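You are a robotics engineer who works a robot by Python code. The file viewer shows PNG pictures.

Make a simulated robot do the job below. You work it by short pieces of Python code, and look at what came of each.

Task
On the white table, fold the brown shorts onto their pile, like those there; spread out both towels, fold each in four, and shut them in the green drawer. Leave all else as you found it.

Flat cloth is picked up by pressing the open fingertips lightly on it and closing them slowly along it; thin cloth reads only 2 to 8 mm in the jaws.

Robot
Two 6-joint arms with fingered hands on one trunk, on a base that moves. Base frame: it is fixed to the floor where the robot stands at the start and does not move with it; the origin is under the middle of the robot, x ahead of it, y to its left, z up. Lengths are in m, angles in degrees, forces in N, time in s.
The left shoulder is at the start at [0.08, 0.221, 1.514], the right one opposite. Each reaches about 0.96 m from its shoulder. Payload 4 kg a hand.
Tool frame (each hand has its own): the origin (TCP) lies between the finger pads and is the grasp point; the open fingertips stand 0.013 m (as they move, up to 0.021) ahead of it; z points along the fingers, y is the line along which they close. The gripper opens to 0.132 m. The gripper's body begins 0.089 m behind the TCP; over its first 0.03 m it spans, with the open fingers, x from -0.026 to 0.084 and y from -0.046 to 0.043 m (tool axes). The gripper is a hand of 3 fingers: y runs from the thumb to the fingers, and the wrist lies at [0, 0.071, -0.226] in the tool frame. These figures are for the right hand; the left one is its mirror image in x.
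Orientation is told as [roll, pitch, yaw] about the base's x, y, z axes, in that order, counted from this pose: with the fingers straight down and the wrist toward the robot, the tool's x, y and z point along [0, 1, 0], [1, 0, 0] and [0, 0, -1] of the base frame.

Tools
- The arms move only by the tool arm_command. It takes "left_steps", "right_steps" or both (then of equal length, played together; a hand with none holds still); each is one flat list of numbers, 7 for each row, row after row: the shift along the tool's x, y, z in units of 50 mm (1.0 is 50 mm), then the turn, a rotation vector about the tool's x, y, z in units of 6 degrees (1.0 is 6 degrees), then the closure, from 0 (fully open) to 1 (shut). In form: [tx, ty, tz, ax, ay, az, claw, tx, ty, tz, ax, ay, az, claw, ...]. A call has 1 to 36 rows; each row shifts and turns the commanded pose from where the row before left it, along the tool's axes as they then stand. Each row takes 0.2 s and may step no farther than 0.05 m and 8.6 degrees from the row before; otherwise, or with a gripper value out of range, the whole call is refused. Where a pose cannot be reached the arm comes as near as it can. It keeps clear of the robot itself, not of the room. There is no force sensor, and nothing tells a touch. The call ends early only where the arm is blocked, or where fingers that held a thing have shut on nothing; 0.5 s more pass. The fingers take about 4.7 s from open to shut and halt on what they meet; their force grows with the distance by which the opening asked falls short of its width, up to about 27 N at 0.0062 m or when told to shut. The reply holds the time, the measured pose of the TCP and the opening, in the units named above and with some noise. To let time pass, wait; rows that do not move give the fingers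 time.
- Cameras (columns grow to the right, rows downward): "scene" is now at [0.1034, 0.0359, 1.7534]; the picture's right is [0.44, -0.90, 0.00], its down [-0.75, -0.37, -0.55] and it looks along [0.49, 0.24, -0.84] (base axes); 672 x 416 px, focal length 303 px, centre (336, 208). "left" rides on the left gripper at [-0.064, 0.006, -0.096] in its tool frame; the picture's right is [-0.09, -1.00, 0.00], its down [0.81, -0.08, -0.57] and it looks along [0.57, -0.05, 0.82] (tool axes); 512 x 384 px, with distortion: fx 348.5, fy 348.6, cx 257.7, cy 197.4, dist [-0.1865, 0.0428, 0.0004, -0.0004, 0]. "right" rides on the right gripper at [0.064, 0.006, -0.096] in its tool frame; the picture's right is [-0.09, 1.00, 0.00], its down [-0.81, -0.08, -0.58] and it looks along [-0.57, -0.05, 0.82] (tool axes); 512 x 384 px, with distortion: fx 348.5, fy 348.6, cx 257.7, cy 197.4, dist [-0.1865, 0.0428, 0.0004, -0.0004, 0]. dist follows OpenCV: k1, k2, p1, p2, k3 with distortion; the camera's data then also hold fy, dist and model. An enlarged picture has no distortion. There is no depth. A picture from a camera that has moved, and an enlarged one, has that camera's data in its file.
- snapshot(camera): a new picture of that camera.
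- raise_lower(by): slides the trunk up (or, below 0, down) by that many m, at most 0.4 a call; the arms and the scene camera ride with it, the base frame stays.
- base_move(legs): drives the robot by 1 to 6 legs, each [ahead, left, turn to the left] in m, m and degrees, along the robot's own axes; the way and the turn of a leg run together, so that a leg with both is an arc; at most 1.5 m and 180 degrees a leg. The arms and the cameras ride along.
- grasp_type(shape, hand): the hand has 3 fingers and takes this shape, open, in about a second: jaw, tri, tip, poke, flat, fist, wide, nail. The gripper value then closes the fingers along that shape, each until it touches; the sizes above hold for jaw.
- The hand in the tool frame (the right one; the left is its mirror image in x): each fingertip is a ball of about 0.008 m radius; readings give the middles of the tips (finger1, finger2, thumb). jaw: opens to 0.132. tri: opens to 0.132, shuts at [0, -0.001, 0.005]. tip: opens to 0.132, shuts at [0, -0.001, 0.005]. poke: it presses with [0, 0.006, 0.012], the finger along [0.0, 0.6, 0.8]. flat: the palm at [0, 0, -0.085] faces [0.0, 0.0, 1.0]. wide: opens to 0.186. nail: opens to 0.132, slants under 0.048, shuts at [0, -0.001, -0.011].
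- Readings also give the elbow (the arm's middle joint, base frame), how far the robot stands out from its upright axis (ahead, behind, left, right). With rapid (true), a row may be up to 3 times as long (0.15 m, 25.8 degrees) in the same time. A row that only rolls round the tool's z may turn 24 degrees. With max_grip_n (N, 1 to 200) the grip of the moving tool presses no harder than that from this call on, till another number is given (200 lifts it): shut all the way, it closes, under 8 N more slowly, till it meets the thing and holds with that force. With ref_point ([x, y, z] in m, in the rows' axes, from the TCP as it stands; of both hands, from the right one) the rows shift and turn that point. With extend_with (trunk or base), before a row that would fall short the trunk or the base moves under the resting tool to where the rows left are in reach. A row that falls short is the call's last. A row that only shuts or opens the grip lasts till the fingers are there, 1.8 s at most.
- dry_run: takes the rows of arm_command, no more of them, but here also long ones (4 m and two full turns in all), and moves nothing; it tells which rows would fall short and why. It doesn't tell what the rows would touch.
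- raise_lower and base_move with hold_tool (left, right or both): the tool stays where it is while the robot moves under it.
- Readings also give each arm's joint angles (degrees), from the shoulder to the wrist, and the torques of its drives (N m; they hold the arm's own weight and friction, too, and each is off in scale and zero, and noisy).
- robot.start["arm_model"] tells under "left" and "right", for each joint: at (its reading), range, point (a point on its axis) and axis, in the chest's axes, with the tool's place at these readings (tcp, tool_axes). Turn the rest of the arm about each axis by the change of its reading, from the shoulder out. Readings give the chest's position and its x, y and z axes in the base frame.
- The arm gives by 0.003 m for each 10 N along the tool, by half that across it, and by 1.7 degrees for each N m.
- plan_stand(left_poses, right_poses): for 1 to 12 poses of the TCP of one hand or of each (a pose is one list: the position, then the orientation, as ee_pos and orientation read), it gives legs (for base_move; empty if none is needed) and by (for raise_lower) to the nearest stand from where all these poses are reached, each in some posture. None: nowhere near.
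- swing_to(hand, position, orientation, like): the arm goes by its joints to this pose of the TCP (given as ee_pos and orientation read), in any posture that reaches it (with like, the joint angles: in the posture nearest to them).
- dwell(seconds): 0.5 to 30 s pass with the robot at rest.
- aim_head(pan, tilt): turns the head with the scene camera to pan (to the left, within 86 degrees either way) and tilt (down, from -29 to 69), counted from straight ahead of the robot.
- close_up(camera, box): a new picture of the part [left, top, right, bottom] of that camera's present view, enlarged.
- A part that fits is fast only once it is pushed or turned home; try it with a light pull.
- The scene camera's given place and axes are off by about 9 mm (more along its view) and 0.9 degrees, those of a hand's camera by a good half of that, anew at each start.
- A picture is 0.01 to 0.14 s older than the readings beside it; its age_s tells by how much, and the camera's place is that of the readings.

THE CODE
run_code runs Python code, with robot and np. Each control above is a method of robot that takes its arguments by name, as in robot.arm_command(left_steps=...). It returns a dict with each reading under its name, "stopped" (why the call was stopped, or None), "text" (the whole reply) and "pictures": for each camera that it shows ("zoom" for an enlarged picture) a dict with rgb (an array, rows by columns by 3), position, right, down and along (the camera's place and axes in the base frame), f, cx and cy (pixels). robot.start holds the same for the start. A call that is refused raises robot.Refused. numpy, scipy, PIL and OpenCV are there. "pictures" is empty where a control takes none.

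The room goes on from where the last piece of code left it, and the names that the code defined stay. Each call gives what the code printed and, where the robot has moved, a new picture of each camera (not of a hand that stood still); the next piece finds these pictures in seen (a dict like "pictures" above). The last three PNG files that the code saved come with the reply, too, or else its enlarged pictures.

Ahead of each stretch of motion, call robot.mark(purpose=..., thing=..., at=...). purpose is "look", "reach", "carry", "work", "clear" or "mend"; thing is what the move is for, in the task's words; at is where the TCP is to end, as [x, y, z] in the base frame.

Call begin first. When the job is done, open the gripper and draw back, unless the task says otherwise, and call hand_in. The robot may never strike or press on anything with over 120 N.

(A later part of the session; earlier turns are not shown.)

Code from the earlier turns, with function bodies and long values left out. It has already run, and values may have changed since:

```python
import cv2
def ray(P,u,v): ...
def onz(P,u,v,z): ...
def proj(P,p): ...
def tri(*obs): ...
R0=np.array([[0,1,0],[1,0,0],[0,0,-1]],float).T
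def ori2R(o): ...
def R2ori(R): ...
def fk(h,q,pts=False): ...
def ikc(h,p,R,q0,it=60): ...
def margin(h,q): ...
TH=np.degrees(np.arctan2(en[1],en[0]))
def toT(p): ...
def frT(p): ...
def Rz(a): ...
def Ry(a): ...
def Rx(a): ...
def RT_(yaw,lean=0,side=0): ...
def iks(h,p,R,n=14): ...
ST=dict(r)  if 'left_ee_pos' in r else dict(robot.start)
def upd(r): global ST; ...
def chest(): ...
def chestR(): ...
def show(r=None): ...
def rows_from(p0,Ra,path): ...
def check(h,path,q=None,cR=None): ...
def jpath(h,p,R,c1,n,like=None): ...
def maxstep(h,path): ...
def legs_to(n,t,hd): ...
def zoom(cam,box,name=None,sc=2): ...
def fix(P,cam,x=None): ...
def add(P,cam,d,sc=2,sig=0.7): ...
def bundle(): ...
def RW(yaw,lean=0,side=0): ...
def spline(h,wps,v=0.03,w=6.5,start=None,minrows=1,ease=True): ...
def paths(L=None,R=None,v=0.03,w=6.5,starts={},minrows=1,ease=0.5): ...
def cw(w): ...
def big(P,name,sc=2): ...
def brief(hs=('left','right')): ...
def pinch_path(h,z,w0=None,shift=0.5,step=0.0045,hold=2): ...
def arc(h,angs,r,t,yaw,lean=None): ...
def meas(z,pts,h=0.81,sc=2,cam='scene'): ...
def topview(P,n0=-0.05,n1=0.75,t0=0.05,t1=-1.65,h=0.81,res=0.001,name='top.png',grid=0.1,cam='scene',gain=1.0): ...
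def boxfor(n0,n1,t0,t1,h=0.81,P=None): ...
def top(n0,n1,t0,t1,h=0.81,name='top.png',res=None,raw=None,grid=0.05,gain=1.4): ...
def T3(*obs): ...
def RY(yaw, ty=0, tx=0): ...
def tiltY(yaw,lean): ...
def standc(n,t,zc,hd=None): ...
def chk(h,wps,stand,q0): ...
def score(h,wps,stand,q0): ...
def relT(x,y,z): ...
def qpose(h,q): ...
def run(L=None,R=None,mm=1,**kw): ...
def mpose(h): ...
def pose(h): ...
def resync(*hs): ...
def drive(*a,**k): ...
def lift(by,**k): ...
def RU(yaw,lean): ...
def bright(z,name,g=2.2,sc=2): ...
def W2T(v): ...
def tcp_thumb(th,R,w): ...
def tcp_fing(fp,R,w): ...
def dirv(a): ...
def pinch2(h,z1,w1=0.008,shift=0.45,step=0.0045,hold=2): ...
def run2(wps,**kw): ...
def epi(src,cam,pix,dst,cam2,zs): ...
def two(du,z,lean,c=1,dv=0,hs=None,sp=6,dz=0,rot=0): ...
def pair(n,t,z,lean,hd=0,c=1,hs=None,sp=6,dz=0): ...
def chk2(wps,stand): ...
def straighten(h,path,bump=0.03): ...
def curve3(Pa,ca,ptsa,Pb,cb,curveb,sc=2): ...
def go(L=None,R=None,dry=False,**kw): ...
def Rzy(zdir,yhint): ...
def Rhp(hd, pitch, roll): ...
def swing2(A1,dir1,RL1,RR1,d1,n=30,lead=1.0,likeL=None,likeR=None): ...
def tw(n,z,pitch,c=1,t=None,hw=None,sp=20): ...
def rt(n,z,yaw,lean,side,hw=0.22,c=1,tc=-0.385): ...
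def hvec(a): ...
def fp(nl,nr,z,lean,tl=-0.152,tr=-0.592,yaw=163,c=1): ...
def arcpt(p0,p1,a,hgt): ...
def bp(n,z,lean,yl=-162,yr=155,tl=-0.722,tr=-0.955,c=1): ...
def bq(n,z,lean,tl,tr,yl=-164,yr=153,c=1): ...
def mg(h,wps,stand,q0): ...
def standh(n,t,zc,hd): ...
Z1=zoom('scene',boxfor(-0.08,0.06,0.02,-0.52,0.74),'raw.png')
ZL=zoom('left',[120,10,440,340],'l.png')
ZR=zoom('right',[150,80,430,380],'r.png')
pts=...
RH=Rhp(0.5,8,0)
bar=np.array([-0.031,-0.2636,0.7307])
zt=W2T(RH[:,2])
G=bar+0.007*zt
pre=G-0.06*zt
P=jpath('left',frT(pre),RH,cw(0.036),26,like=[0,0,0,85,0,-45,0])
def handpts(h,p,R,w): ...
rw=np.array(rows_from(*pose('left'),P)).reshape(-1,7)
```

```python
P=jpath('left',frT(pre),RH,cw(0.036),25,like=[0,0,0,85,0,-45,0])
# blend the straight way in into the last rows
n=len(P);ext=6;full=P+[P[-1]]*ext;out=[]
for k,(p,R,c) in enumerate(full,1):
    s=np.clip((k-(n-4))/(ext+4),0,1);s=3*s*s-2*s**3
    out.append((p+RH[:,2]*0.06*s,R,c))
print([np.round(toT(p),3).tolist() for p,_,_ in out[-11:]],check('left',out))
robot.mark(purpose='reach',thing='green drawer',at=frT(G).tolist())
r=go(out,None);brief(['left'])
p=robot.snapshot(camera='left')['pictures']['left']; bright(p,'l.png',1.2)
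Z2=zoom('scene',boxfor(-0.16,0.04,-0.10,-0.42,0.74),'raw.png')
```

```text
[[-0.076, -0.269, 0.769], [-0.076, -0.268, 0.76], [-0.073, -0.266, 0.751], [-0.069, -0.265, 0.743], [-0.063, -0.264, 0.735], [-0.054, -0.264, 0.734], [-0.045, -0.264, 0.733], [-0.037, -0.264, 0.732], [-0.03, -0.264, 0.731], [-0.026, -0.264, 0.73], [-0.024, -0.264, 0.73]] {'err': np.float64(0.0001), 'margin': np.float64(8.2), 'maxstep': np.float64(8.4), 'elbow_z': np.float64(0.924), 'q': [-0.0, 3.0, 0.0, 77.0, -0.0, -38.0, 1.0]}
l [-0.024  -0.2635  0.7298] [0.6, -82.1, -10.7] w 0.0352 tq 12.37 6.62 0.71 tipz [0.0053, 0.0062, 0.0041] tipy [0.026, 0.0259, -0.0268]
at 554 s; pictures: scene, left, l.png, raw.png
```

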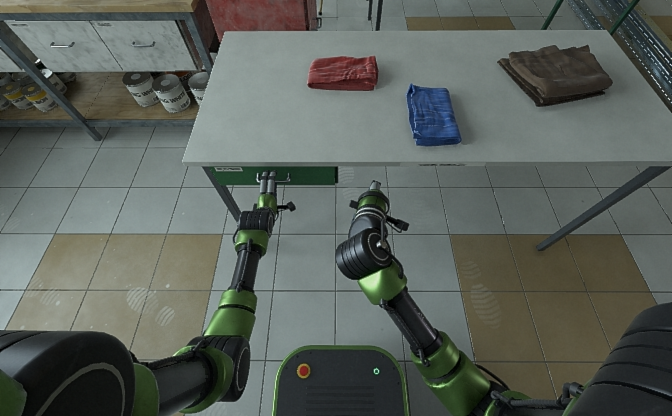

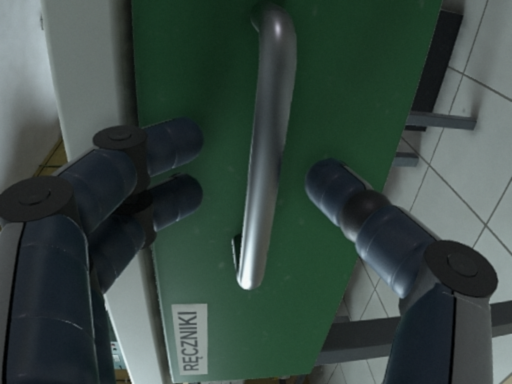

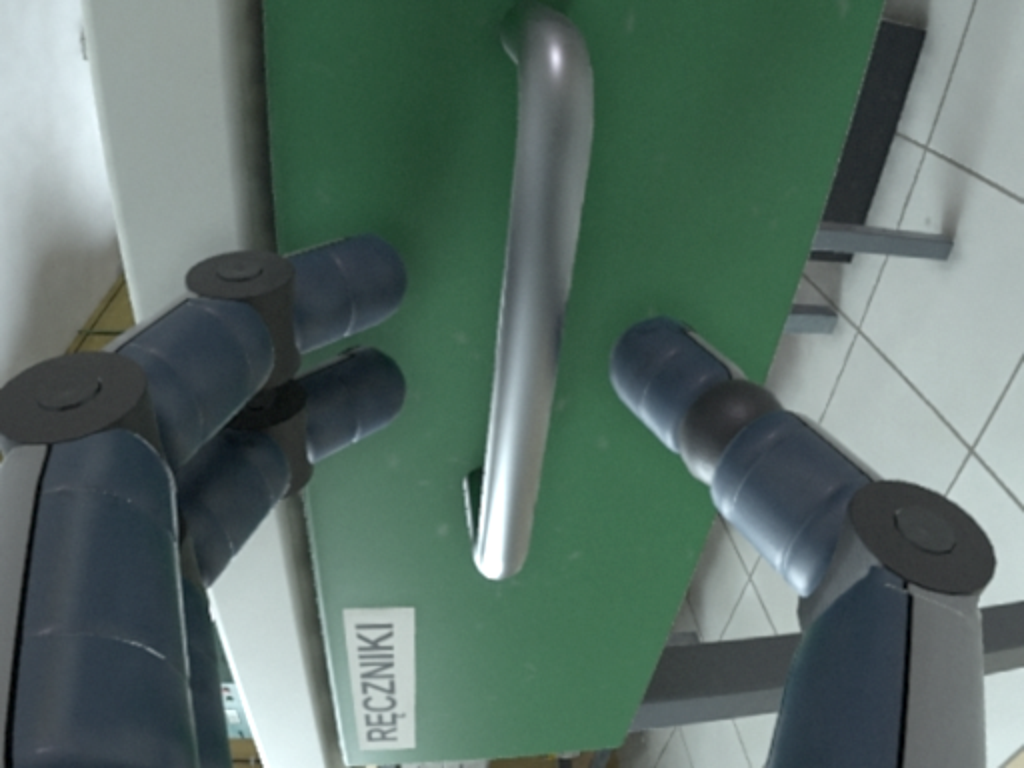

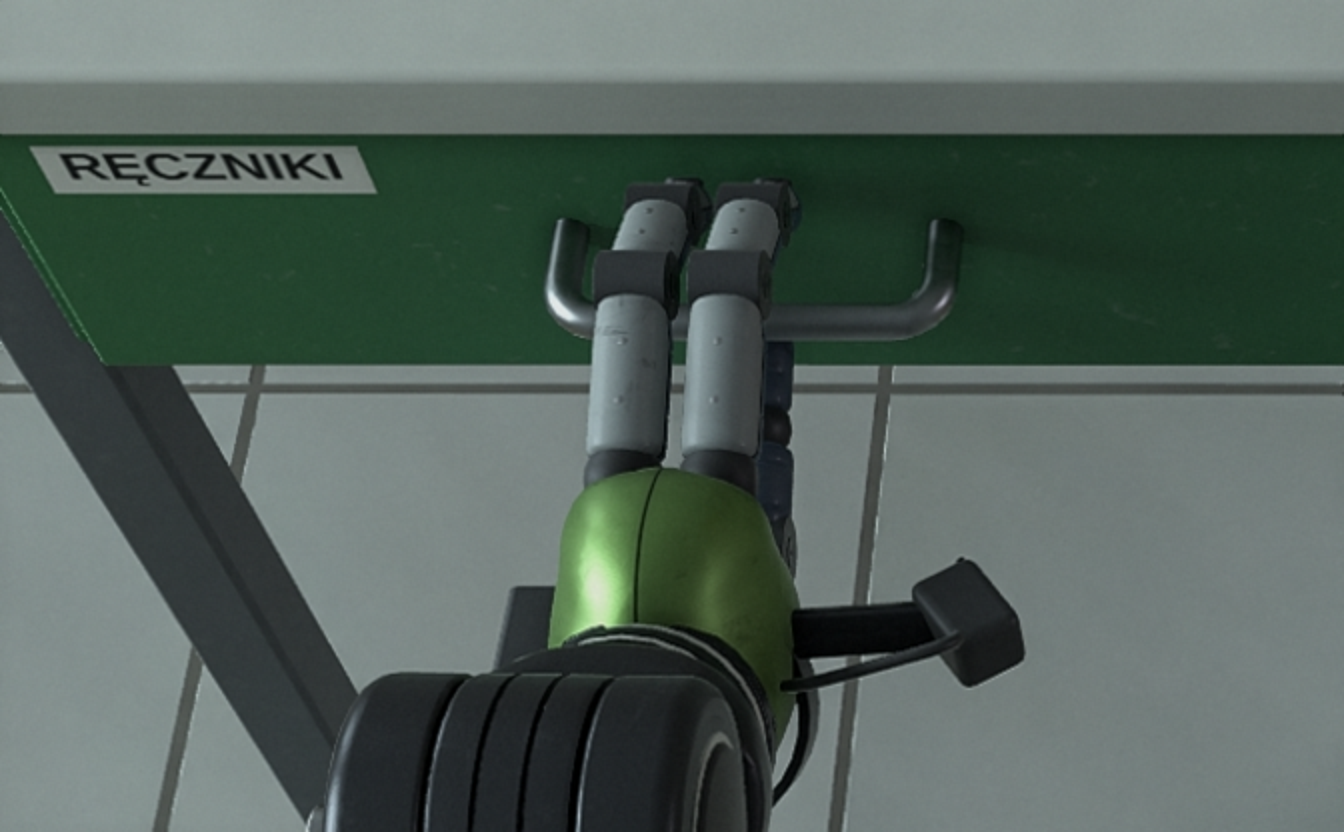

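```python
Q=fix(p,'left')
for zz in (0.7307,0.729,0.727):
    print(zz,[np.round(2*proj(Q,frT((-0.031,t,zz)))+0.5).tolist() for t in (-0.235,-0.2636,-0.29)])
G2=G+[0,0,-0.0015]
robot.mark(purpose='work',thing='green drawer',at=frT(G2+[-0.30,-0.002,0]).tolist())
P=[(frT(G+(G2-G)*min(1,k/3)),RH,cw(max(0,0.036-0.006*k))) for k in range(1,9)]
r=go(P,None);brief(['left']);print(ST['left_joint torques'])
ax=np.array([-1,-0.006,0])
P=[(frT(G2+ax*d),RH,1.0) for d in (0.003,0.007,0.012,0.017)]
r=go(P,None);brief(['left']);print(ST['left_joint torques'])
p=robot.snapshot(camera='left')['pictures']['left']; bright(p,'l.png',1.2)
Z2=zoom('scene',boxfor(-0.16,0.04,-0.04,-0.5,0.74),'raw.png')
```

```text
0.7307 [[486.0, 497.0], [499.0, 373.0], [514.0, 225.0]]
0.729 [[495.0, 496.0], [509.0, 373.0], [526.0, 225.0]]
0.727 [[505.0, 496.0], [520.0, 373.0], [539.0, 226.0]]
l [-0.0206 -0.2638  0.7261] [0.5, -82.0, -10.6] w 0.0076 tq 10.5 8.86 1.33 tipz [0.0015, 0.0023, 0.0004] tipy [0.0024, 0.0025, -0.0062]
[0.75, 10.5, 0.14, 8.86, -0.01, 1.33, 0.08]
l [-0.0368 -0.2638  0.7262] [0.5, -82.0, -10.5] w 0.0064 tq 9.01 9.33 1.36 tipz [0.0015, 0.0023, 0.0004] tipy [0.0024, 0.0025, -0.0062]
[1.1, 9.01, 0.02, 9.33, -0.06, 1.36, 0.16]
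at 559 s; pictures: scene, left, l.png, raw.png
```

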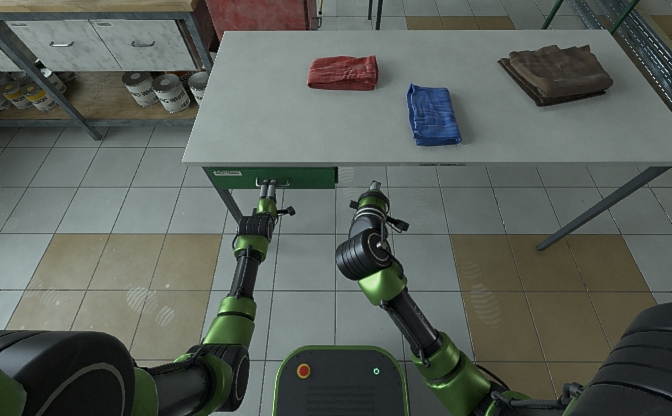

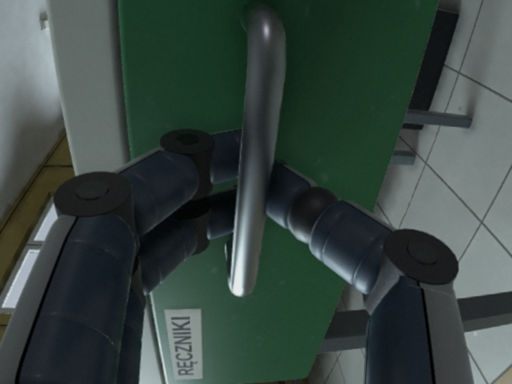

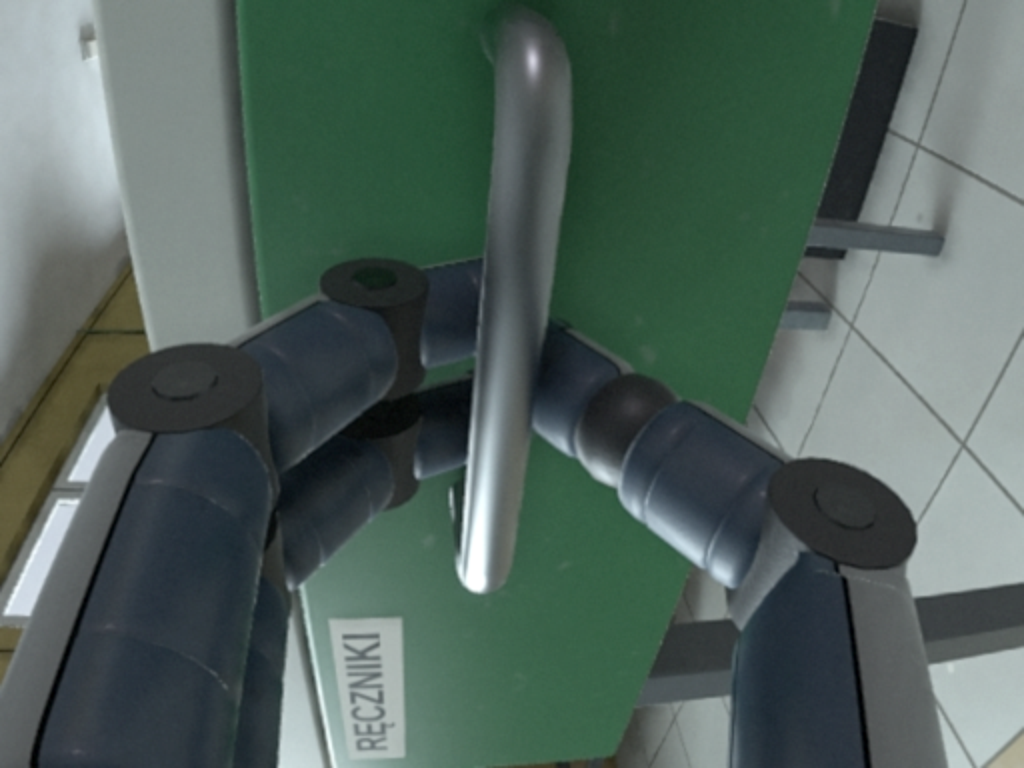

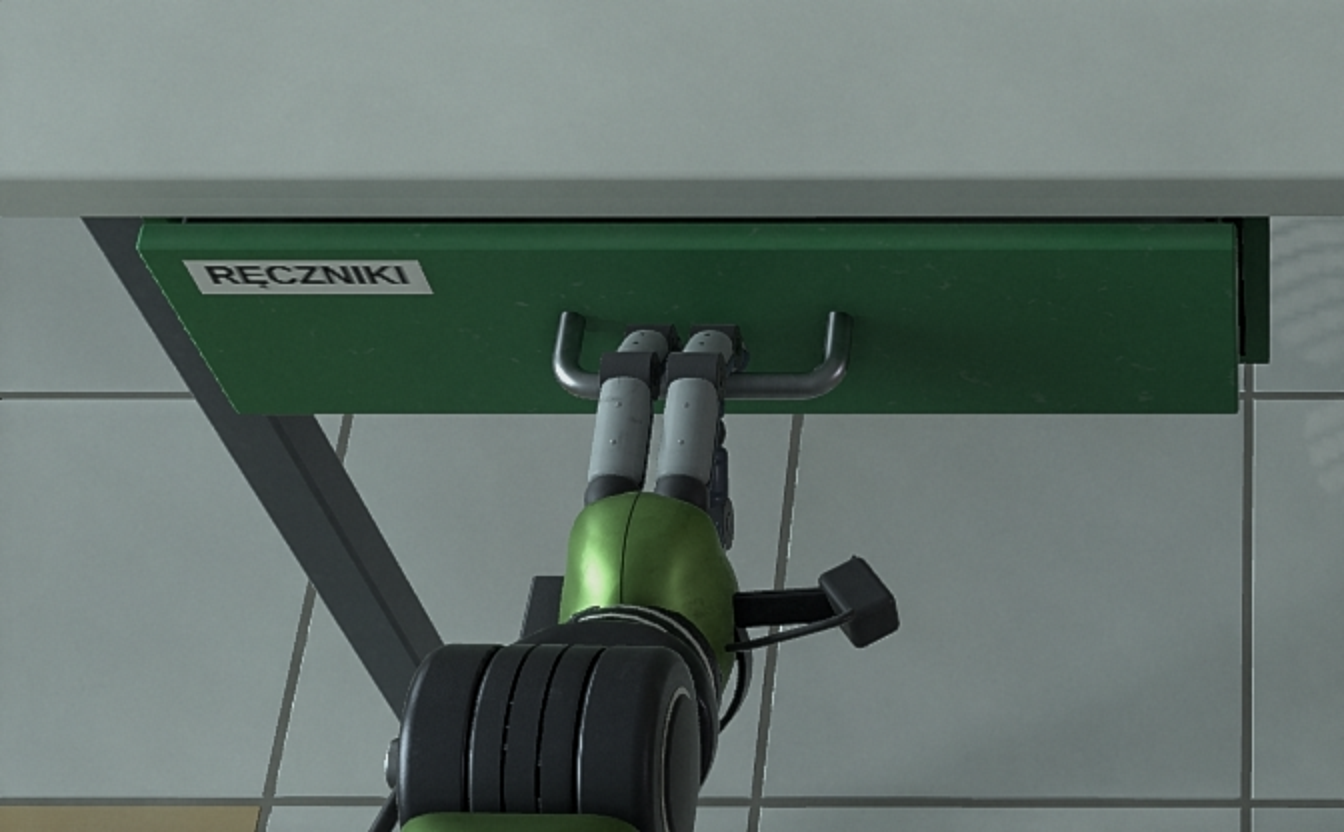

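```python
G3=G2+[0,0,-0.0012]
r=run(L=[(G3+ax*0.21,RH,1.0)],v=0.02)
print(ST['left_joint torques'])
Z2=zoom('scene',boxfor(-0.30,0.06,0.0,-0.52,0.72),'raw.png')
p=robot.snapshot(camera='right')['pictures']['right']; bright(p,'r.png',1.3)
```

```text
left 13 {'err': 0.0002, 'margin': 37.3, 'maxstep': 2.7, 'elbow_z': 0.924, 'q': [-1.0, -29.0, 0.0, 104.0, -1.0, -33.0, 2.0]}
l [-0.23   -0.2649  0.7258] [0.6, -82.1, -10.6] w 0.0032 tq -5.61 7.17 0.82 tipz [0.003, 0.0023, 0.0013] tipy [0.0038, 0.0025, -0.0053]
[-0.1, -5.61, -0.04, 7.17, -0.02, 0.82, -0.01]
at 562 s; pictures: scene, left, raw.png, r.png
```

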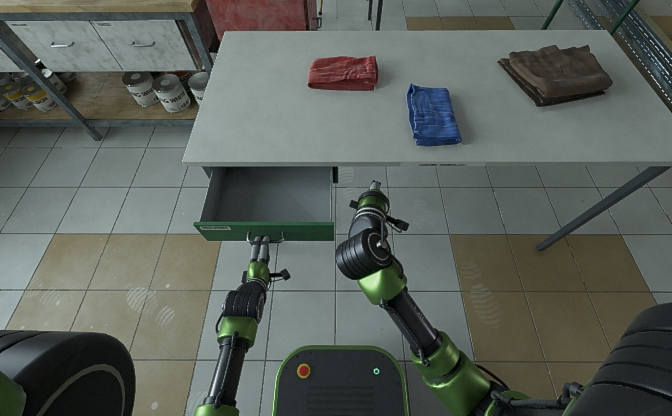

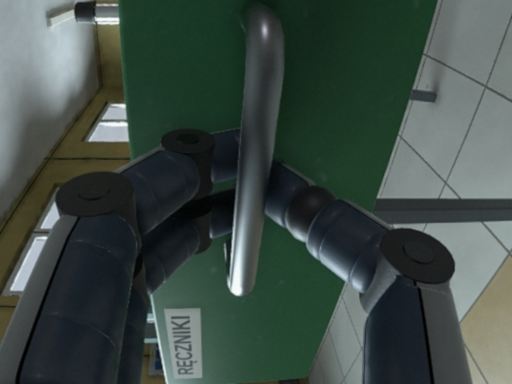

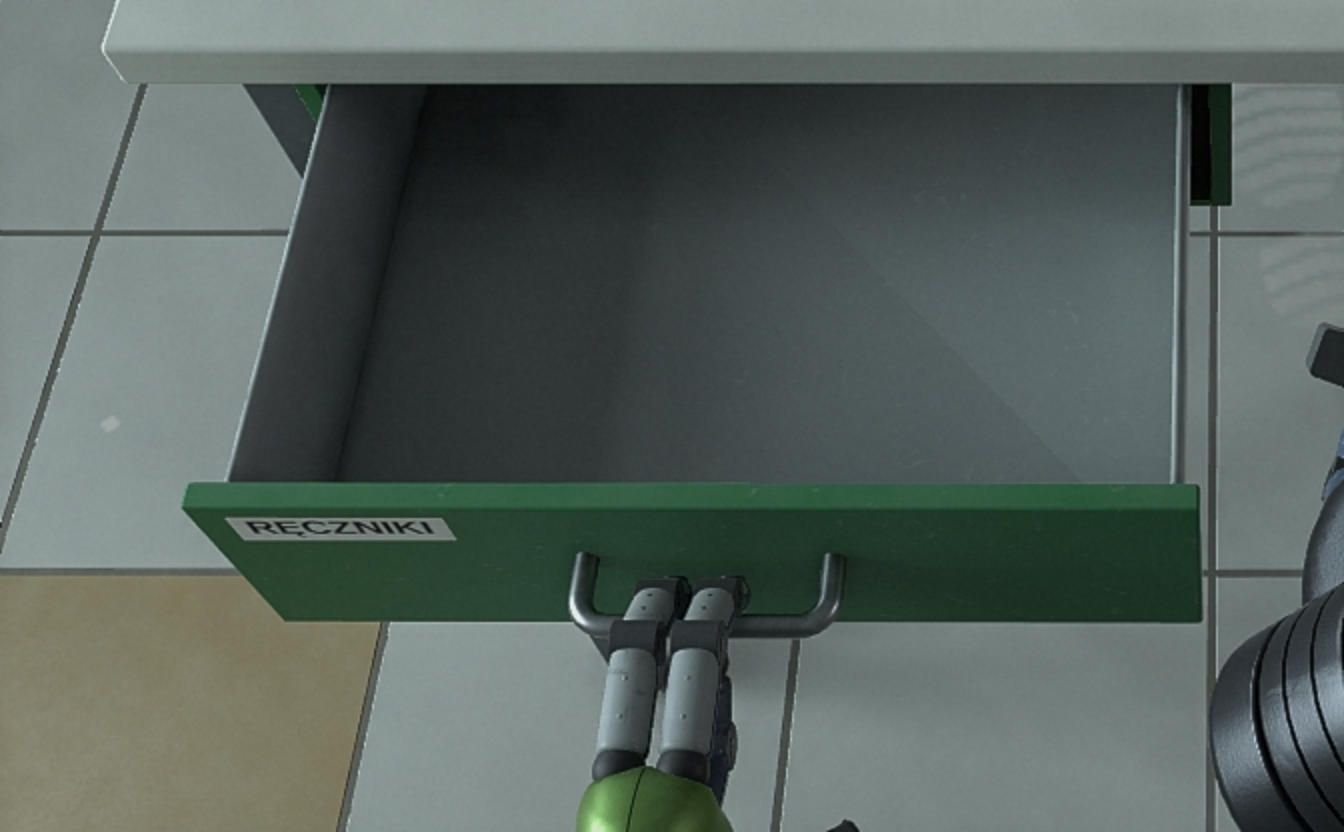

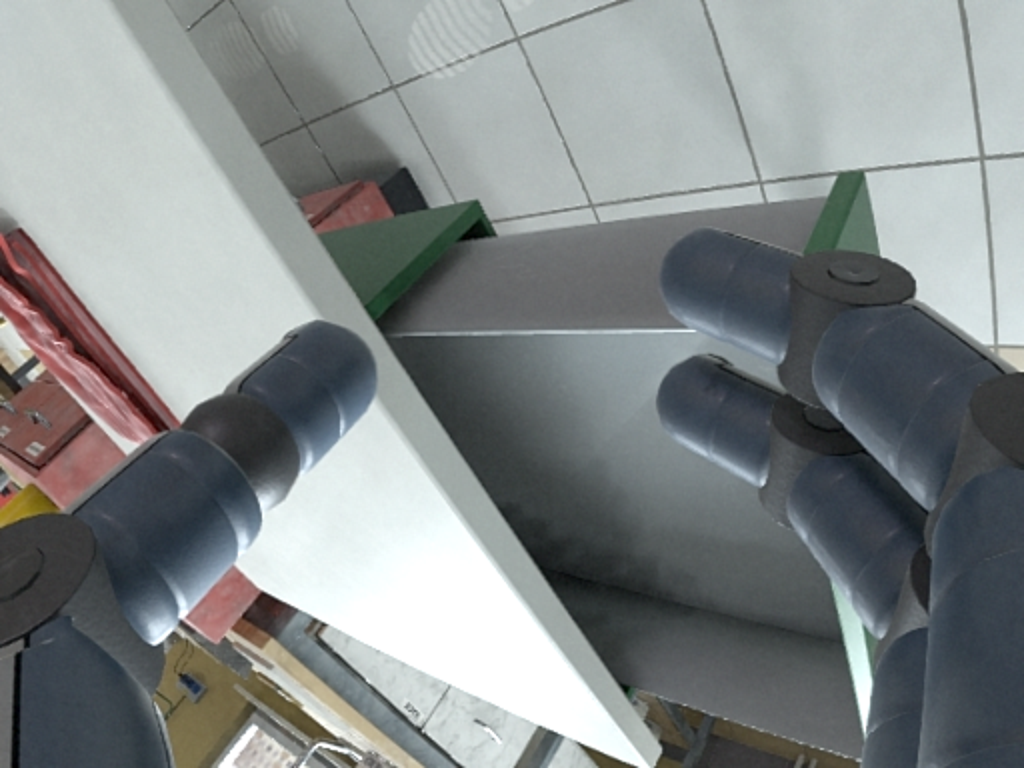

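```python
def ray(P,cam,u,v):
    Q=fix(P,cam);a=toT(onz(Q,(u+.5)/2-.5,(v+.5)/2-.5,0.0));o=toT(Q['position']);d=a-o;return o,d/np.linalg.norm(d)
def ont(P,cam,u,v,t):
    o,d=ray(P,cam,u,v);return o+d*(t-o[1])/d[1]
def onn(P,cam,u,v,n):
    o,d=ray(P,cam,u,v);return o+d*(n-o[0])/d[0]
def linex(A,B):
    # A,B: (P,cam,(u,v),(u,v)) two picture points of one straight edge -> line
    N=[];D=[]
    for P,c,a,b in(A,B):
        o,d1=ray(P,c,*a);_,d2=ray(P,c,*b);n=np.cross(d1,d2);n/=np.linalg.norm(n);N.append(n);D.append(n@o)
    return [np.round(np.linalg.solve(np.array(N+[[1,0,0]]),D+[x]),4) for x in(-0.03,-0.15)]
print('right wall top',linex((Z2,'scene',(1182,90),(1176,480)),(p,'right',(400,334),(690,330))))
print('left wall top',linex((Z2,'scene',(327,88),(229,480)),(p,'right',(640,690),(855,757))))
print('left wall foot',linex((Z2,'scene',(428,88),(337,480)),(p,'right',(550,572),(835,640))))
print('front top',onn(Z2,'scene',1198,508,-0.2075),onn(Z2,'scene',183,507,-0.2105),meas(Z2,[(1198,485),(188,483),(1198,508),(183,507)],h=0.776))
print('seen floor to',meas(Z2,[(800,84)],h=0.68))
tq0=ST['left_joint torques']
r=run(L=[(G3+ax*0.275,RH,1.0)],v=0.010)
print(ST['left_joint torques'])
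Z2=zoom('scene',boxfor(-0.36,0.06,0.0,-0.52,0.72),'raw.png')
```

```text
Traceback (most recent call last):
  File "code211", line 14, in <module>
    print('right wall top',linex((Z2,'scene',(1182,90),(1176,480)),(p,'right',(400,334),(690,330))))
                           ~~~~~^^^^^^^^^^^^^^^^^^^^^^^^^^^^^^^^^^^^^^^^^^^^^^^^^^^^^^^^^^^^^^^^^^^
  File "code211", line 12, in linex
    o,d1=ray(P,c,*a);_,d2=ray(P,c,*b);n=np.cross(d1,d2);n/=np.linalg.norm(n);N.append(n);D.append(n@o)
         ~~~^^^^^^^^
  File "code211", line 3, in ray
    Q=fix(P,cam);a=toT(onz(Q,(u+.5)/2-.5,(v+.5)/2-.5,0.0));o=toT(Q['position']);d=a-o;return o,d/np.linalg.norm(d)
                       ~~~^^^^^^^^^^^^^^^^^^^^^^^^^^^^^^^
  File "code4", line 14, in onz
    o,d=ray(P,u,v);return o+d*(z-o[2])/d[2]
        ~~~^^^^^^^
TypeError: ray() missing 1 required positional argument: 'v'
at 562 s; pictures: none, as the robot has not moved
```

```python
import linecache
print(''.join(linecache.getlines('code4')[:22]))
```

```text
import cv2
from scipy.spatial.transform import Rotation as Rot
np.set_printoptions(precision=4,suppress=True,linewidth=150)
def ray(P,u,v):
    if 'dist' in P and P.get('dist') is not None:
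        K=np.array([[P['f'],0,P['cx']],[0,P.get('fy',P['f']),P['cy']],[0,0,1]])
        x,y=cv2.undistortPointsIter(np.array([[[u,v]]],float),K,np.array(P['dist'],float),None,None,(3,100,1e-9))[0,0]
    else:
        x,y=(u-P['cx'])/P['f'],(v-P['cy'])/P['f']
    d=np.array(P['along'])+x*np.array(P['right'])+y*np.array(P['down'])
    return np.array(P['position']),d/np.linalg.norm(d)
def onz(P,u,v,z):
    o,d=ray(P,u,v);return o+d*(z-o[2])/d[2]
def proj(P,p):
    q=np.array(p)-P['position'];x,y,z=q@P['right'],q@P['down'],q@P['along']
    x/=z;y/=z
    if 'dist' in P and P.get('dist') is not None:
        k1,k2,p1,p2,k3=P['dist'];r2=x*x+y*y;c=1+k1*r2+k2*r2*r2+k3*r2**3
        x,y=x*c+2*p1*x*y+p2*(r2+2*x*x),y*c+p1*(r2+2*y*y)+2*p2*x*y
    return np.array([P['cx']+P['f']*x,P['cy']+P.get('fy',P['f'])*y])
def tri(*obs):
at 562 s; pictures: none, as the robot has not moved
```

```python
rayT_=ray
exec(''.join(linecache.getlines('code4')[3:11]))
def rayT(P,cam,u,v):
    o,d=ray(fix(P,cam),(u+.5)/2-.5,(v+.5)/2-.5);return toT(o),W2T(d)
def ont(P,cam,u,v,t):
    o,d=rayT(P,cam,u,v);return o+d*(t-o[1])/d[1]
def onn(P,cam,u,v,n):
    o,d=rayT(P,cam,u,v);return o+d*(n-o[0])/d[0]
def linex(A,B,xs=(-0.03,-0.15)):
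    N=[];D=[]
    for P,c,a,b in(A,B):
        o,d1=rayT(P,c,*a);_,d2=rayT(P,c,*b);n=np.cross(d1,d2);n/=np.linalg.norm(n);N.append(n);D.append(n@o)
    return [np.round(np.linalg.solve(np.array(N+[[1,0,0]]),D+[x]),4) for x in xs]
print('right wall top',linex((Z2,'scene',(1182,90),(1176,480)),(p,'right',(400,334),(690,330))))
print('left wall top',linex((Z2,'scene',(327,88),(229,480)),(p,'right',(640,690),(855,757))))
print('left wall foot',linex((Z2,'scene',(428,88),(337,480)),(p,'right',(550,572),(835,640))))
print('front top',onn(Z2,'scene',1198,508,-0.2075),onn(Z2,'scene',183,507,-0.2105));meas(Z2,[(1198,485),(188,483),(1198,508),(183,507)],h=0.776)
print('seen floor to');meas(Z2,[(800,84)],h=0.68)
r=run(L=[(G3+ax*0.275,RH,1.0)],v=0.010)
print(ST['left_joint torques'])
Z2=zoom('scene',boxfor(-0.36,0.06,0.0,-0.52,0.72),'raw.png')
```

```text
Traceback (most recent call last):
  File "code213", line 15, in <module>
    print('right wall top',linex((Z2,'scene',(1182,90),(1176,480)),(p,'right',(400,334),(690,330))))
                           ~~~~~^^^^^^^^^^^^^^^^^^^^^^^^^^^^^^^^^^^^^^^^^^^^^^^^^^^^^^^^^^^^^^^^^^^
  File "code213", line 13, in linex
    o,d1=rayT(P,c,*a);_,d2=rayT(P,c,*b);n=np.cross(d1,d2);n/=np.linalg.norm(n);N.append(n);D.append(n@o)
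         ~~~~^^^^^^^^
  File "code213", line 5, in rayT
    o,d=ray(fix(P,cam),(u+.5)/2-.5,(v+.5)/2-.5);return toT(o),W2T(d)
    ^^^
TypeError: cannot unpack non-iterable NoneType object
at 562 s; pictures: none, as the robot has not moved
```

```python
def ray(P,u,v):
    if 'dist' in P and P.get('dist') is not None:
        K=np.array([[P['f'],0,P['cx']],[0,P.get('fy',P['f']),P['cy']],[0,0,1]])
        x,y=cv2.undistortPointsIter(np.array([[[u,v]]],float),K,np.array(P['dist'],float),None,None,(3,100,1e-9))[0,0]
    else:
        x,y=(u-P['cx'])/P['f'],(v-P['cy'])/P['f']
    d=np.array(P['along'])+x*np.array(P['right'])+y*np.array(P['down'])
    return np.array(P['position']),d/np.linalg.norm(d)
print('right wall top',linex((Z2,'scene',(1182,90),(1176,480)),(p,'right',(400,334),(690,330))))
print('left wall top',linex((Z2,'scene',(327,88),(229,480)),(p,'right',(640,690),(855,757))))
print('left wall foot',linex((Z2,'scene',(428,88),(337,480)),(p,'right',(550,572),(835,640))))
print('front top',onn(Z2,'scene',1198,508,-0.2075),onn(Z2,'scene',183,507,-0.2105));meas(Z2,[(1198,485),(188,483),(1198,508),(183,507)],h=0.776)
print('seen floor to');meas(Z2,[(800,84)],h=0.68)
```

```text
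right wall top [array([-0.03  , -0.4528,  0.7604]), array([-0.15  , -0.4536,  0.7608])]
left wall top [array([-0.03  , -0.0745,  0.7611]), array([-0.15  , -0.076 ,  0.7603])]
left wall foot [array([-0.03  , -0.0798,  0.676 ]), array([-0.15  , -0.0799,  0.6746])]
front top [-0.2075 -0.463   0.7747] [-0.2105 -0.0691  0.7749]
(1198, 485) [-0.1982 -0.4629  0.776 ]
(188, 483) [-0.2006 -0.069   0.776 ]
(1198, 508) [-0.2082 -0.463   0.776 ]
(183, 507) [-0.2111 -0.0697  0.776 ]
seen floor to
(800, 84) [ 0.0711 -0.263   0.68  ]
at 562 s; pictures: none, as the robot has not moved
```

```python
r=run(L=[(G3+ax*0.275,RH,1.0)],v=0.011)
print(ST['left_joint torques'])
Z2=zoom('scene',boxfor(-0.36,0.06,0.0,-0.52,0.72),'raw.png')
```

```text
left 8 {'err': 0.0001, 'margin': 28.4, 'maxstep': 1.4, 'elbow_z': 0.955, 'q': [-1.0, -38.0, 0.0, 108.0, -2.0, -28.0, 3.0]}
l [-0.2945 -0.2655  0.7257] [0.3, -82.2, -10.3] w 0.002 tq -9.4 6.5 0.85 tipz [0.003, 0.0023, 0.0017] tipy [0.0038, 0.0025, -0.0036]
[-0.23, -9.4, 0.28, 6.5, -0.03, 0.85, -0.31]
at 564 s; pictures: scene, left, raw.png
```

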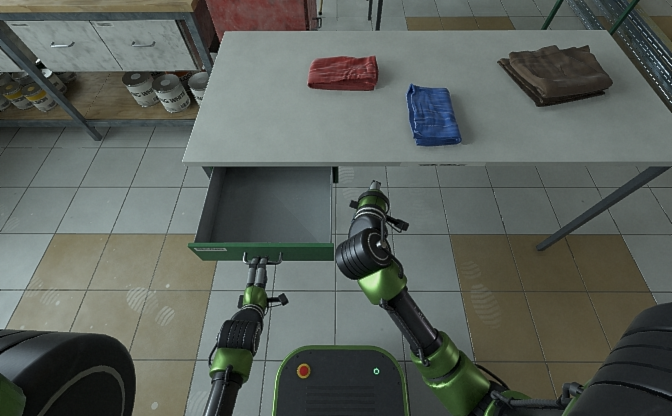

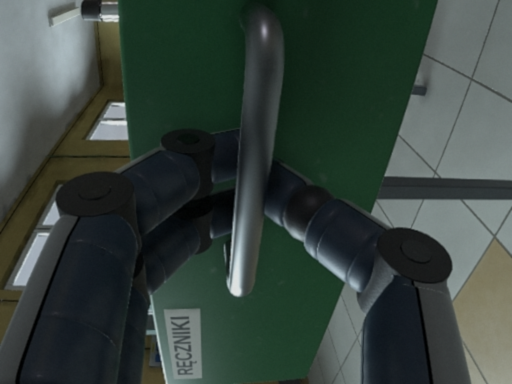

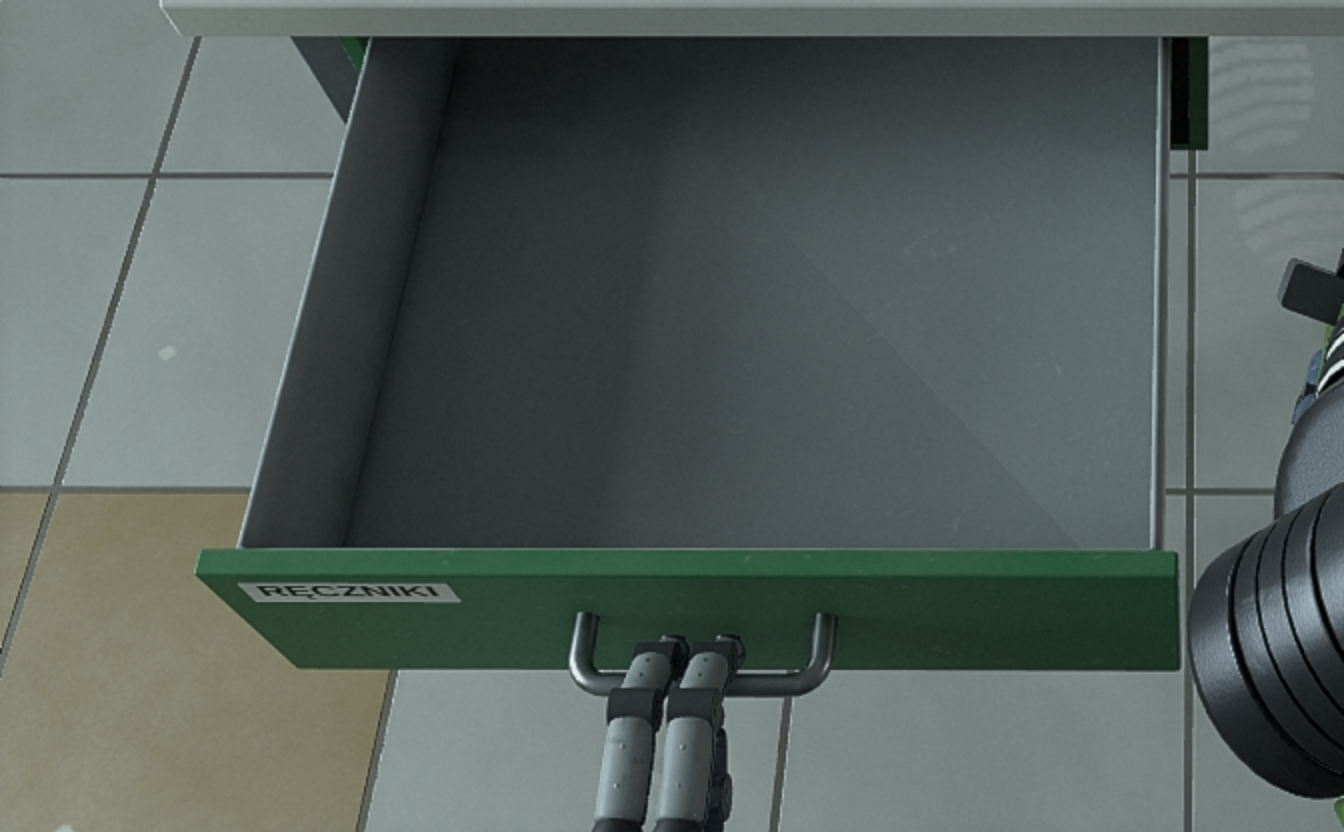

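```python
a,b=meas(Z2,[(1076,543),(790,240)],h=0.675)
sl=(b[0]-a[0])/(b[1]-a[1]);print('slope',sl,'length',sl*0.378,'n at right wall',a[0]+sl*(-0.454-a[1]))
for f in [show]: f()
```

```text
(1076, 543) [-0.2149 -0.4154  0.675 ]
(790, 240) [-0.0521 -0.2662  0.675 ]
slope 1.0907167342911166 length 0.41229092556204205 n at right wall -0.25692428516658583
t 564.1 stopped None base [-0.0019, 0.3446, -9.8] baseT [-0.7008 -0.4865] chest z 1.3006
  left T [-0.2945 -0.2655  0.7257] ori [0.3, -82.2, -10.3] w 0.002 q [-2.0, -37.2, 0.0, 107.3, -3.2, -27.9, 4.3]
     tips [[-0.0118, 0.0038, 0.003], [0.0122, 0.0025, 0.0023], [0.0004, -0.0036, 0.0017]] tq [-0.23, -9.4, 0.28, 6.5, -0.03, 0.85, -0.31]
  right T [-0.2119 -0.5423  0.8847] ori [-13.5, 32.5, 146.1] w 0.0448 q [-39.5, -11.6, 0.0, 126.0, -56.9, -65.4, -115.4]
     tips [[0.0114, 0.031, 0.0047], [-0.0122, 0.0305, 0.005], [0.0, -0.0323, 0.0036]] tq [0.13, 6.45, -0.2, 7.35, -0.64, 0.57, 0.07]
at 564 s; pictures: none, as the robot has not moved
```

```python
d0=0.275
for d in (0.294,0.313,0.331):
    P=[(frT(G3+ax*(d0+(d-d0)*k/2)),RH,1.0) for k in (1,2)]
    r=go(P,None);lag=toT(ST['left_ee_pos'])[0]-(G3+ax*d)[0];d0=d
    print(d,'lag',round(lag,4),ST['left_joint torques'],ST['left_grip_width'])
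    if lag>0.0065: break
Z2=zoom('scene',boxfor(-0.40,0.06,0.0,-0.52,0.72),'raw.png')
```

```text
0.294 lag 0.0045 [-0.67, -10.47, -0.23, 6.3, -0.04, 0.81, -0.38] 0.0018
0.313 lag 0.0042 [-0.59, -11.18, -0.02, 6.83, -0.07, 1.33, -0.42] 0.0018
0.331 lag 0.0049 [-0.59, -12.11, -0.39, 5.87, -0.13, 1.07, -0.53] 0.0018
at 567 s; pictures: scene, left, raw.png
```

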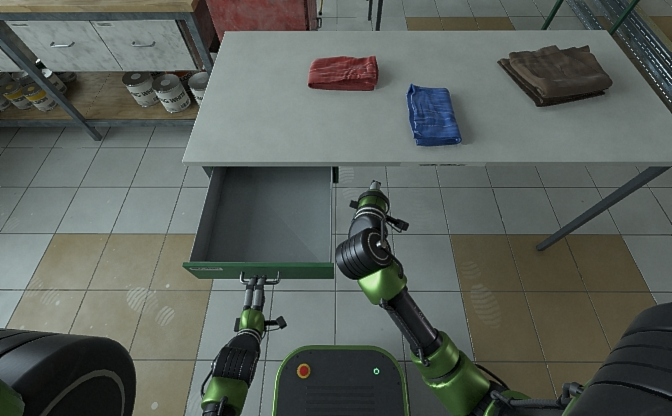

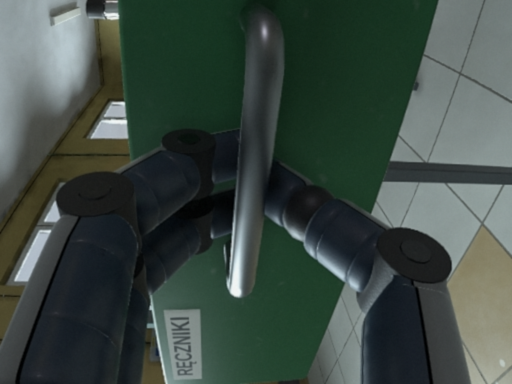

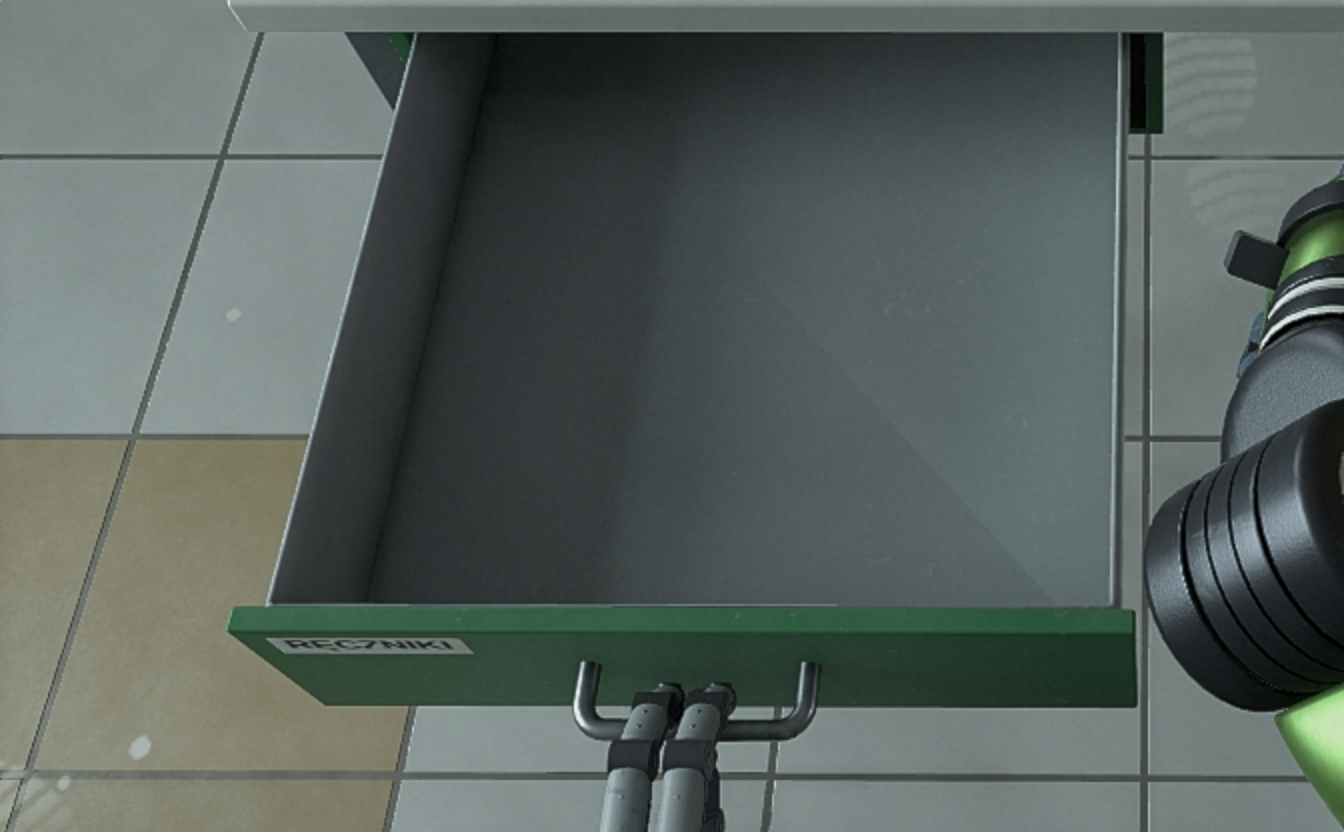

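```python
# finger outline from the earlier left picture (w=0.035)
Pl=robot.snapshot(camera='left')['pictures']['left'];pm,Rm=mpose('left')
def tool_on_x(u,v,x):
    o,d=ray(fix(Pl,'left'),(u+.5)/2-.5,(v+.5)/2-.5);o=Rm.T@(o-pm);d=Rm.T@d;return np.round(o+d*(x-o[0])/d[0],4)
for nm,u,v,x in [('f tip',372,275,-0.012),('f dist',238,268,-0.022),('f mid',68,392,-0.023),('f mid edge',0,415,-0.023),('t tip',650,360,0),('t dist',735,425,0),('t mid',922,528,-0.011),('t mid edge',992,550,-0.011),('t prox edge',985,760,0)]: print(nm,tool_on_x(u,v,x))
def RG(yaw,lean,fwd=0): return Rz(TH)@Ry(-fwd)@Rz(yaw)@Ry(-lean)@R0
print(W2T(RG(90,12,15)[:,2]),W2T(RG(90,12,15)[:,1]))
qL=[0,40,0,50,0,-80,90];qR=[-20,20,0,70,0,-100,20]
for st in [(-0.26,-0.74,1.50),(-0.30,-0.74,1.48),(-0.32,-0.74,1.45),(-0.34,-0.74,1.45),(-0.34,-0.78,1.45),(-0.39,-0.74,1.36)]:
    S=standc(*st)
    for fw in (8,15):
        print(st,fw,'L',chk('left',[((0.395,-0.585,0.82),RG(90,12,fw)),((0.395,-0.57,0.82),RG(90,20,fw)),((0.36,-0.50,1.06),RG(90,20,fw))],S,qL),chk('left',[((0.395,-0.585,0.82),RG(90,12,fw))],S,qL),
          '| R',chk('right',[((0.08,-0.787,0.86),RG(0,14)),((0.08,-0.787,0.82),RG(0,12)),((0.095,-0.787,0.82),RG(0,20)),((0.2,-0.787,0.96),RG(0,35)),((0.25,-0.787,1.06),RG(-30,35))],S,qR))
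```

```text
f tip [-0.012   0.0224  0.0016]
f dist [-0.022   0.0373 -0.0194]
f mid [-0.023   0.0446 -0.0512]
f mid edge [-0.023   0.0497 -0.0558]
t tip [ 0.     -0.0274  0.0016]
t dist [ 0.     -0.0388 -0.0162]
t mid [-0.011  -0.0516 -0.0494]
t mid edge [-0.011  -0.0602 -0.0528]
t prox edge [ 0.     -0.0542 -0.0741]
[ 0.2532  0.2079 -0.9448] [-0.0538  0.9781  0.2008]
(-0.26, -0.74, 1.5) 8 L ok36 ok35 ok7 [   1.   23.   94.   21. -108.   96.] ok36 [ -4.  32.  38.  31. -64.  80.] | R ok2 ok6 ok13 ok4 XX0 [ -30.   11.  110.    5. -115.   63.]
(-0.26, -0.74, 1.5) 15 L ok46 ok46 ok12 [   1.   19.   99.   21. -103.   94.] ok46 [ -5.  25.  48.  31. -61.  79.] | R ok2 ok6 ok13 ok4 XX0 [ -30.   11.  110.    5. -115.   63.]
(-0.3, -0.74, 1.48) 8 L ok10 XX10 XX0 [  -3.   47.   61.   20.  -99. -172.] ok10 [ -4.  48.  12.  34. -55.  73.] | R XX0 ok2 ok9 ok1 XX0 [ -27.   17.  105.    5. -115.   60.]
(-0.3, -0.74, 1.48) 15 L ok36 ok35 ok12 [   1.   26.   92.   21. -103.   94.] ok36 [ -4.  34.  38.  32. -59.  77.] | R XX0 ok2 ok9 ok1 XX0 [ -27.   17.  105.    5. -115.   60.]
(-0.32, -0.74, 1.45) 8 L ok10 ok10 XX0 [  -3.   52.   56.   20.  -99. -172.] ok10 [ -4.  51.  12.  33. -58.  75.] | R XX0 XX0 ok4 XX0 XX0 [ -26.   22.  105.    5. -115.   60.]
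(-0.32, -0.74, 1.45) 15 L ok37 ok37 ok10 [   1.   30.   90.   21. -105.   95.] ok37 [ -4.  36.  39.  31. -62.  79.] | R XX0 XX0 ok4 XX0 XX0 [ -26.   22.  105.    5. -115.   60.]
(-0.34, -0.74, 1.45) 8 L XX20 XX20 ok8 [   1.   38.   78.   21. -107.   95.] XX20 [ -4.  47.  22.  30. -62.  79.] | R XX0 XX0 ok4 XX0 XX0 [ -25.   24.  101.    5. -115.   58.]
(-0.34, -0.74, 1.45) 15 L ok21 ok20 ok12 [   1.   33.   85.   21. -103.   94.] ok21 [ -4.  45.  23.  33. -56.  74.] | R XX0 XX0 ok4 XX0 XX0 [ -25.   24.  101.    5. -115.   58.]
(-0.34, -0.78, 1.45) 8 L XX20 XX20 ok7 [   5.   38.   77.   22. -108.   92.] XX20 [ -0.  47.  22.  30. -64.  76.] | R XX0 XX0 ok6 XX0 XX0 [ -29.   27.   96.    5. -115.   62.]
(-0.34, -0.78, 1.45) 15 L ok23 ok23 ok11 [   5.   34.   84.   22. -104.   90.] ok23 [ -0.  44.  25.  33. -58.  71.] | R XX0 XX0 ok6 XX0 XX0 [ -29.   27.   96.    5. -115.   62.]
(-0.39, -0.74, 1.36) 8 L XX20 XX20 ok5 [   1.   52.   67.   22. -110.   97.] XX20 [ -4.  55.  22.  29. -69.  83.] | R XX0 XX0 XX0 XX0 XX0 [ -23.   38.   96.    6. -115.   57.]
(-0.39, -0.74, 1.36) 15 L ok24 ok23 ok8 [   1.   47.   76.   21. -107.   96.] ok24 [ -4.  51.  26.  30. -64.  80.] | R XX0 XX0 XX0 XX0 XX0 [ -23.   38.   96.    6. -115.   57.]
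at 567 s; pictures: none, as the robot has not moved
```

```python
Z3=top(0.0,0.52,-0.32,-0.92,h=0.815,name='top.png',raw='raw.png')
qL=[-15,40,0,50,0,-80,-80];qR=[-40,-10,0,115,-40,-70,-130]
for st in [(-0.29,-0.72,1.30),(-0.31,-0.72,1.30),(-0.33,-0.72,1.30)]:
    S=standc(*st)
    for fw in (3,6):
        print(st,fw,'L',chk('left',[((0.395,-0.60,0.89),RG(-90,-12,fw)),((0.395,-0.585,0.82),RG(-90,-12,fw)),((0.395,-0.57,0.82),RG(-90,-20,fw)),((0.38,-0.52,0.96),RG(-90,-15,fw)),((0.36,-0.48,1.06),RG(-105,-10,fw))],S,qL),
          '| R',chk('right',[((0.05,-0.787,0.89),RG(180,-14)),((0.08,-0.787,0.82),RG(180,-12)),((0.095,-0.787,0.82),RG(180,-20)),((0.17,-0.787,0.96),RG(180,-15)),((0.22,-0.80,1.06),RG(180,-10))],S,qR))
for st in [(-0.68,-0.27,1.30),(-0.66,-0.27,1.30),(-0.70,-0.27,1.30),(-0.68,-0.25,1.30)]:
    S=standc(*st)
    print(st,'L',chk('left',[((-0.035,-0.175,1.0),RG(-177,0)),((-0.035,-0.175,0.89),RG(-177,0)),((-0.14,-0.175,0.80),RG(-177,-8)),((-0.245,-0.175,0.70),RG(-177,-4))],S,[-14,30,0,60,0,-40,-160]),
      '| R',chk('right',[((-0.035,-0.36,1.0),RG(177,0)),((-0.035,-0.36,0.89),RG(177,0)),((-0.14,-0.36,0.80),RG(177,-8)),((-0.245,-0.36,0.70),RG(177,-4))],S,[-14,30,0,60,0,-40,-160]))
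```

```text
(-0.29, -0.72, 1.3) 3 L ok3 ok11 ok11 ok1 ok2 [  -9.   41.   96.  -56. -113. -129.] | R ok3 ok14 ok16 ok9 ok2 [ -24.   23.  134.  -19. -109. -170.]
(-0.29, -0.72, 1.3) 6 L ok4 ok11 ok11 ok2 ok3 [  -9.   40.   98.  -56. -112. -128.] | R ok3 ok14 ok16 ok9 ok2 [ -24.   23.  134.  -19. -109. -170.]
(-0.31, -0.72, 1.3) 3 L ok6 ok14 ok15 ok2 ok4 [  -9.   43.   91.  -55. -111. -127.] | R ok4 ok16 ok18 ok11 ok2 [ -23.   24.  131.  -18. -107. -170.]
(-0.31, -0.72, 1.3) 6 L ok6 ok14 ok14 ok3 ok5 [  -9.   42.   94.  -55. -110. -126.] | R ok4 ok16 ok18 ok11 ok2 [ -23.   24.  131.  -18. -107. -170.]
(-0.33, -0.72, 1.3) 3 L ok9 ok20 XX17 ok4 ok5 [  -8.   46.   86.  -54. -110. -125.] | R ok6 ok18 ok20 ok10 ok2 [ -22.   26.  127.  -17. -105. -170.]
(-0.33, -0.72, 1.3) 6 L ok9 ok18 ok10 XX0 XX0 [  -7.   53.   79.  -53. -106.  172.] | R ok6 ok18 ok20 ok10 ok2 [ -22.   26.  127.  -17. -105. -170.]
(-0.68, -0.27, 1.3) L ok4 ok7 ok15 ok27 [ -26.  -13.  108.  -23.  -57. -145.] | R ok5 ok8 ok16 ok28 [ -27.  -13.  108.  -24.  -58. -144.]
(-0.66, -0.27, 1.3) L ok4 ok8 ok16 ok29 [ -28.  -16.  111.  -25.  -58. -143.] | R ok5 ok8 ok17 ok30 [ -29.  -15.  110.  -26.  -58. -142.]
(-0.7, -0.27, 1.3) L ok4 ok7 ok15 ok25 [ -24.  -10.  106.  -22.  -57. -147.] | R ok5 ok8 ok16 ok26 [ -26.  -10.  105.  -23.  -58. -146.]
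(-0.68, -0.25, 1.3) L ok6 ok9 ok18 ok30 [ -29.  -12.  107.  -26.  -59. -142.] | R ok3 ok6 ok14 ok24 [ -24.  -14.  109.  -22.  -56. -148.]
at 567 s; pictures: raw.png, top.png
```

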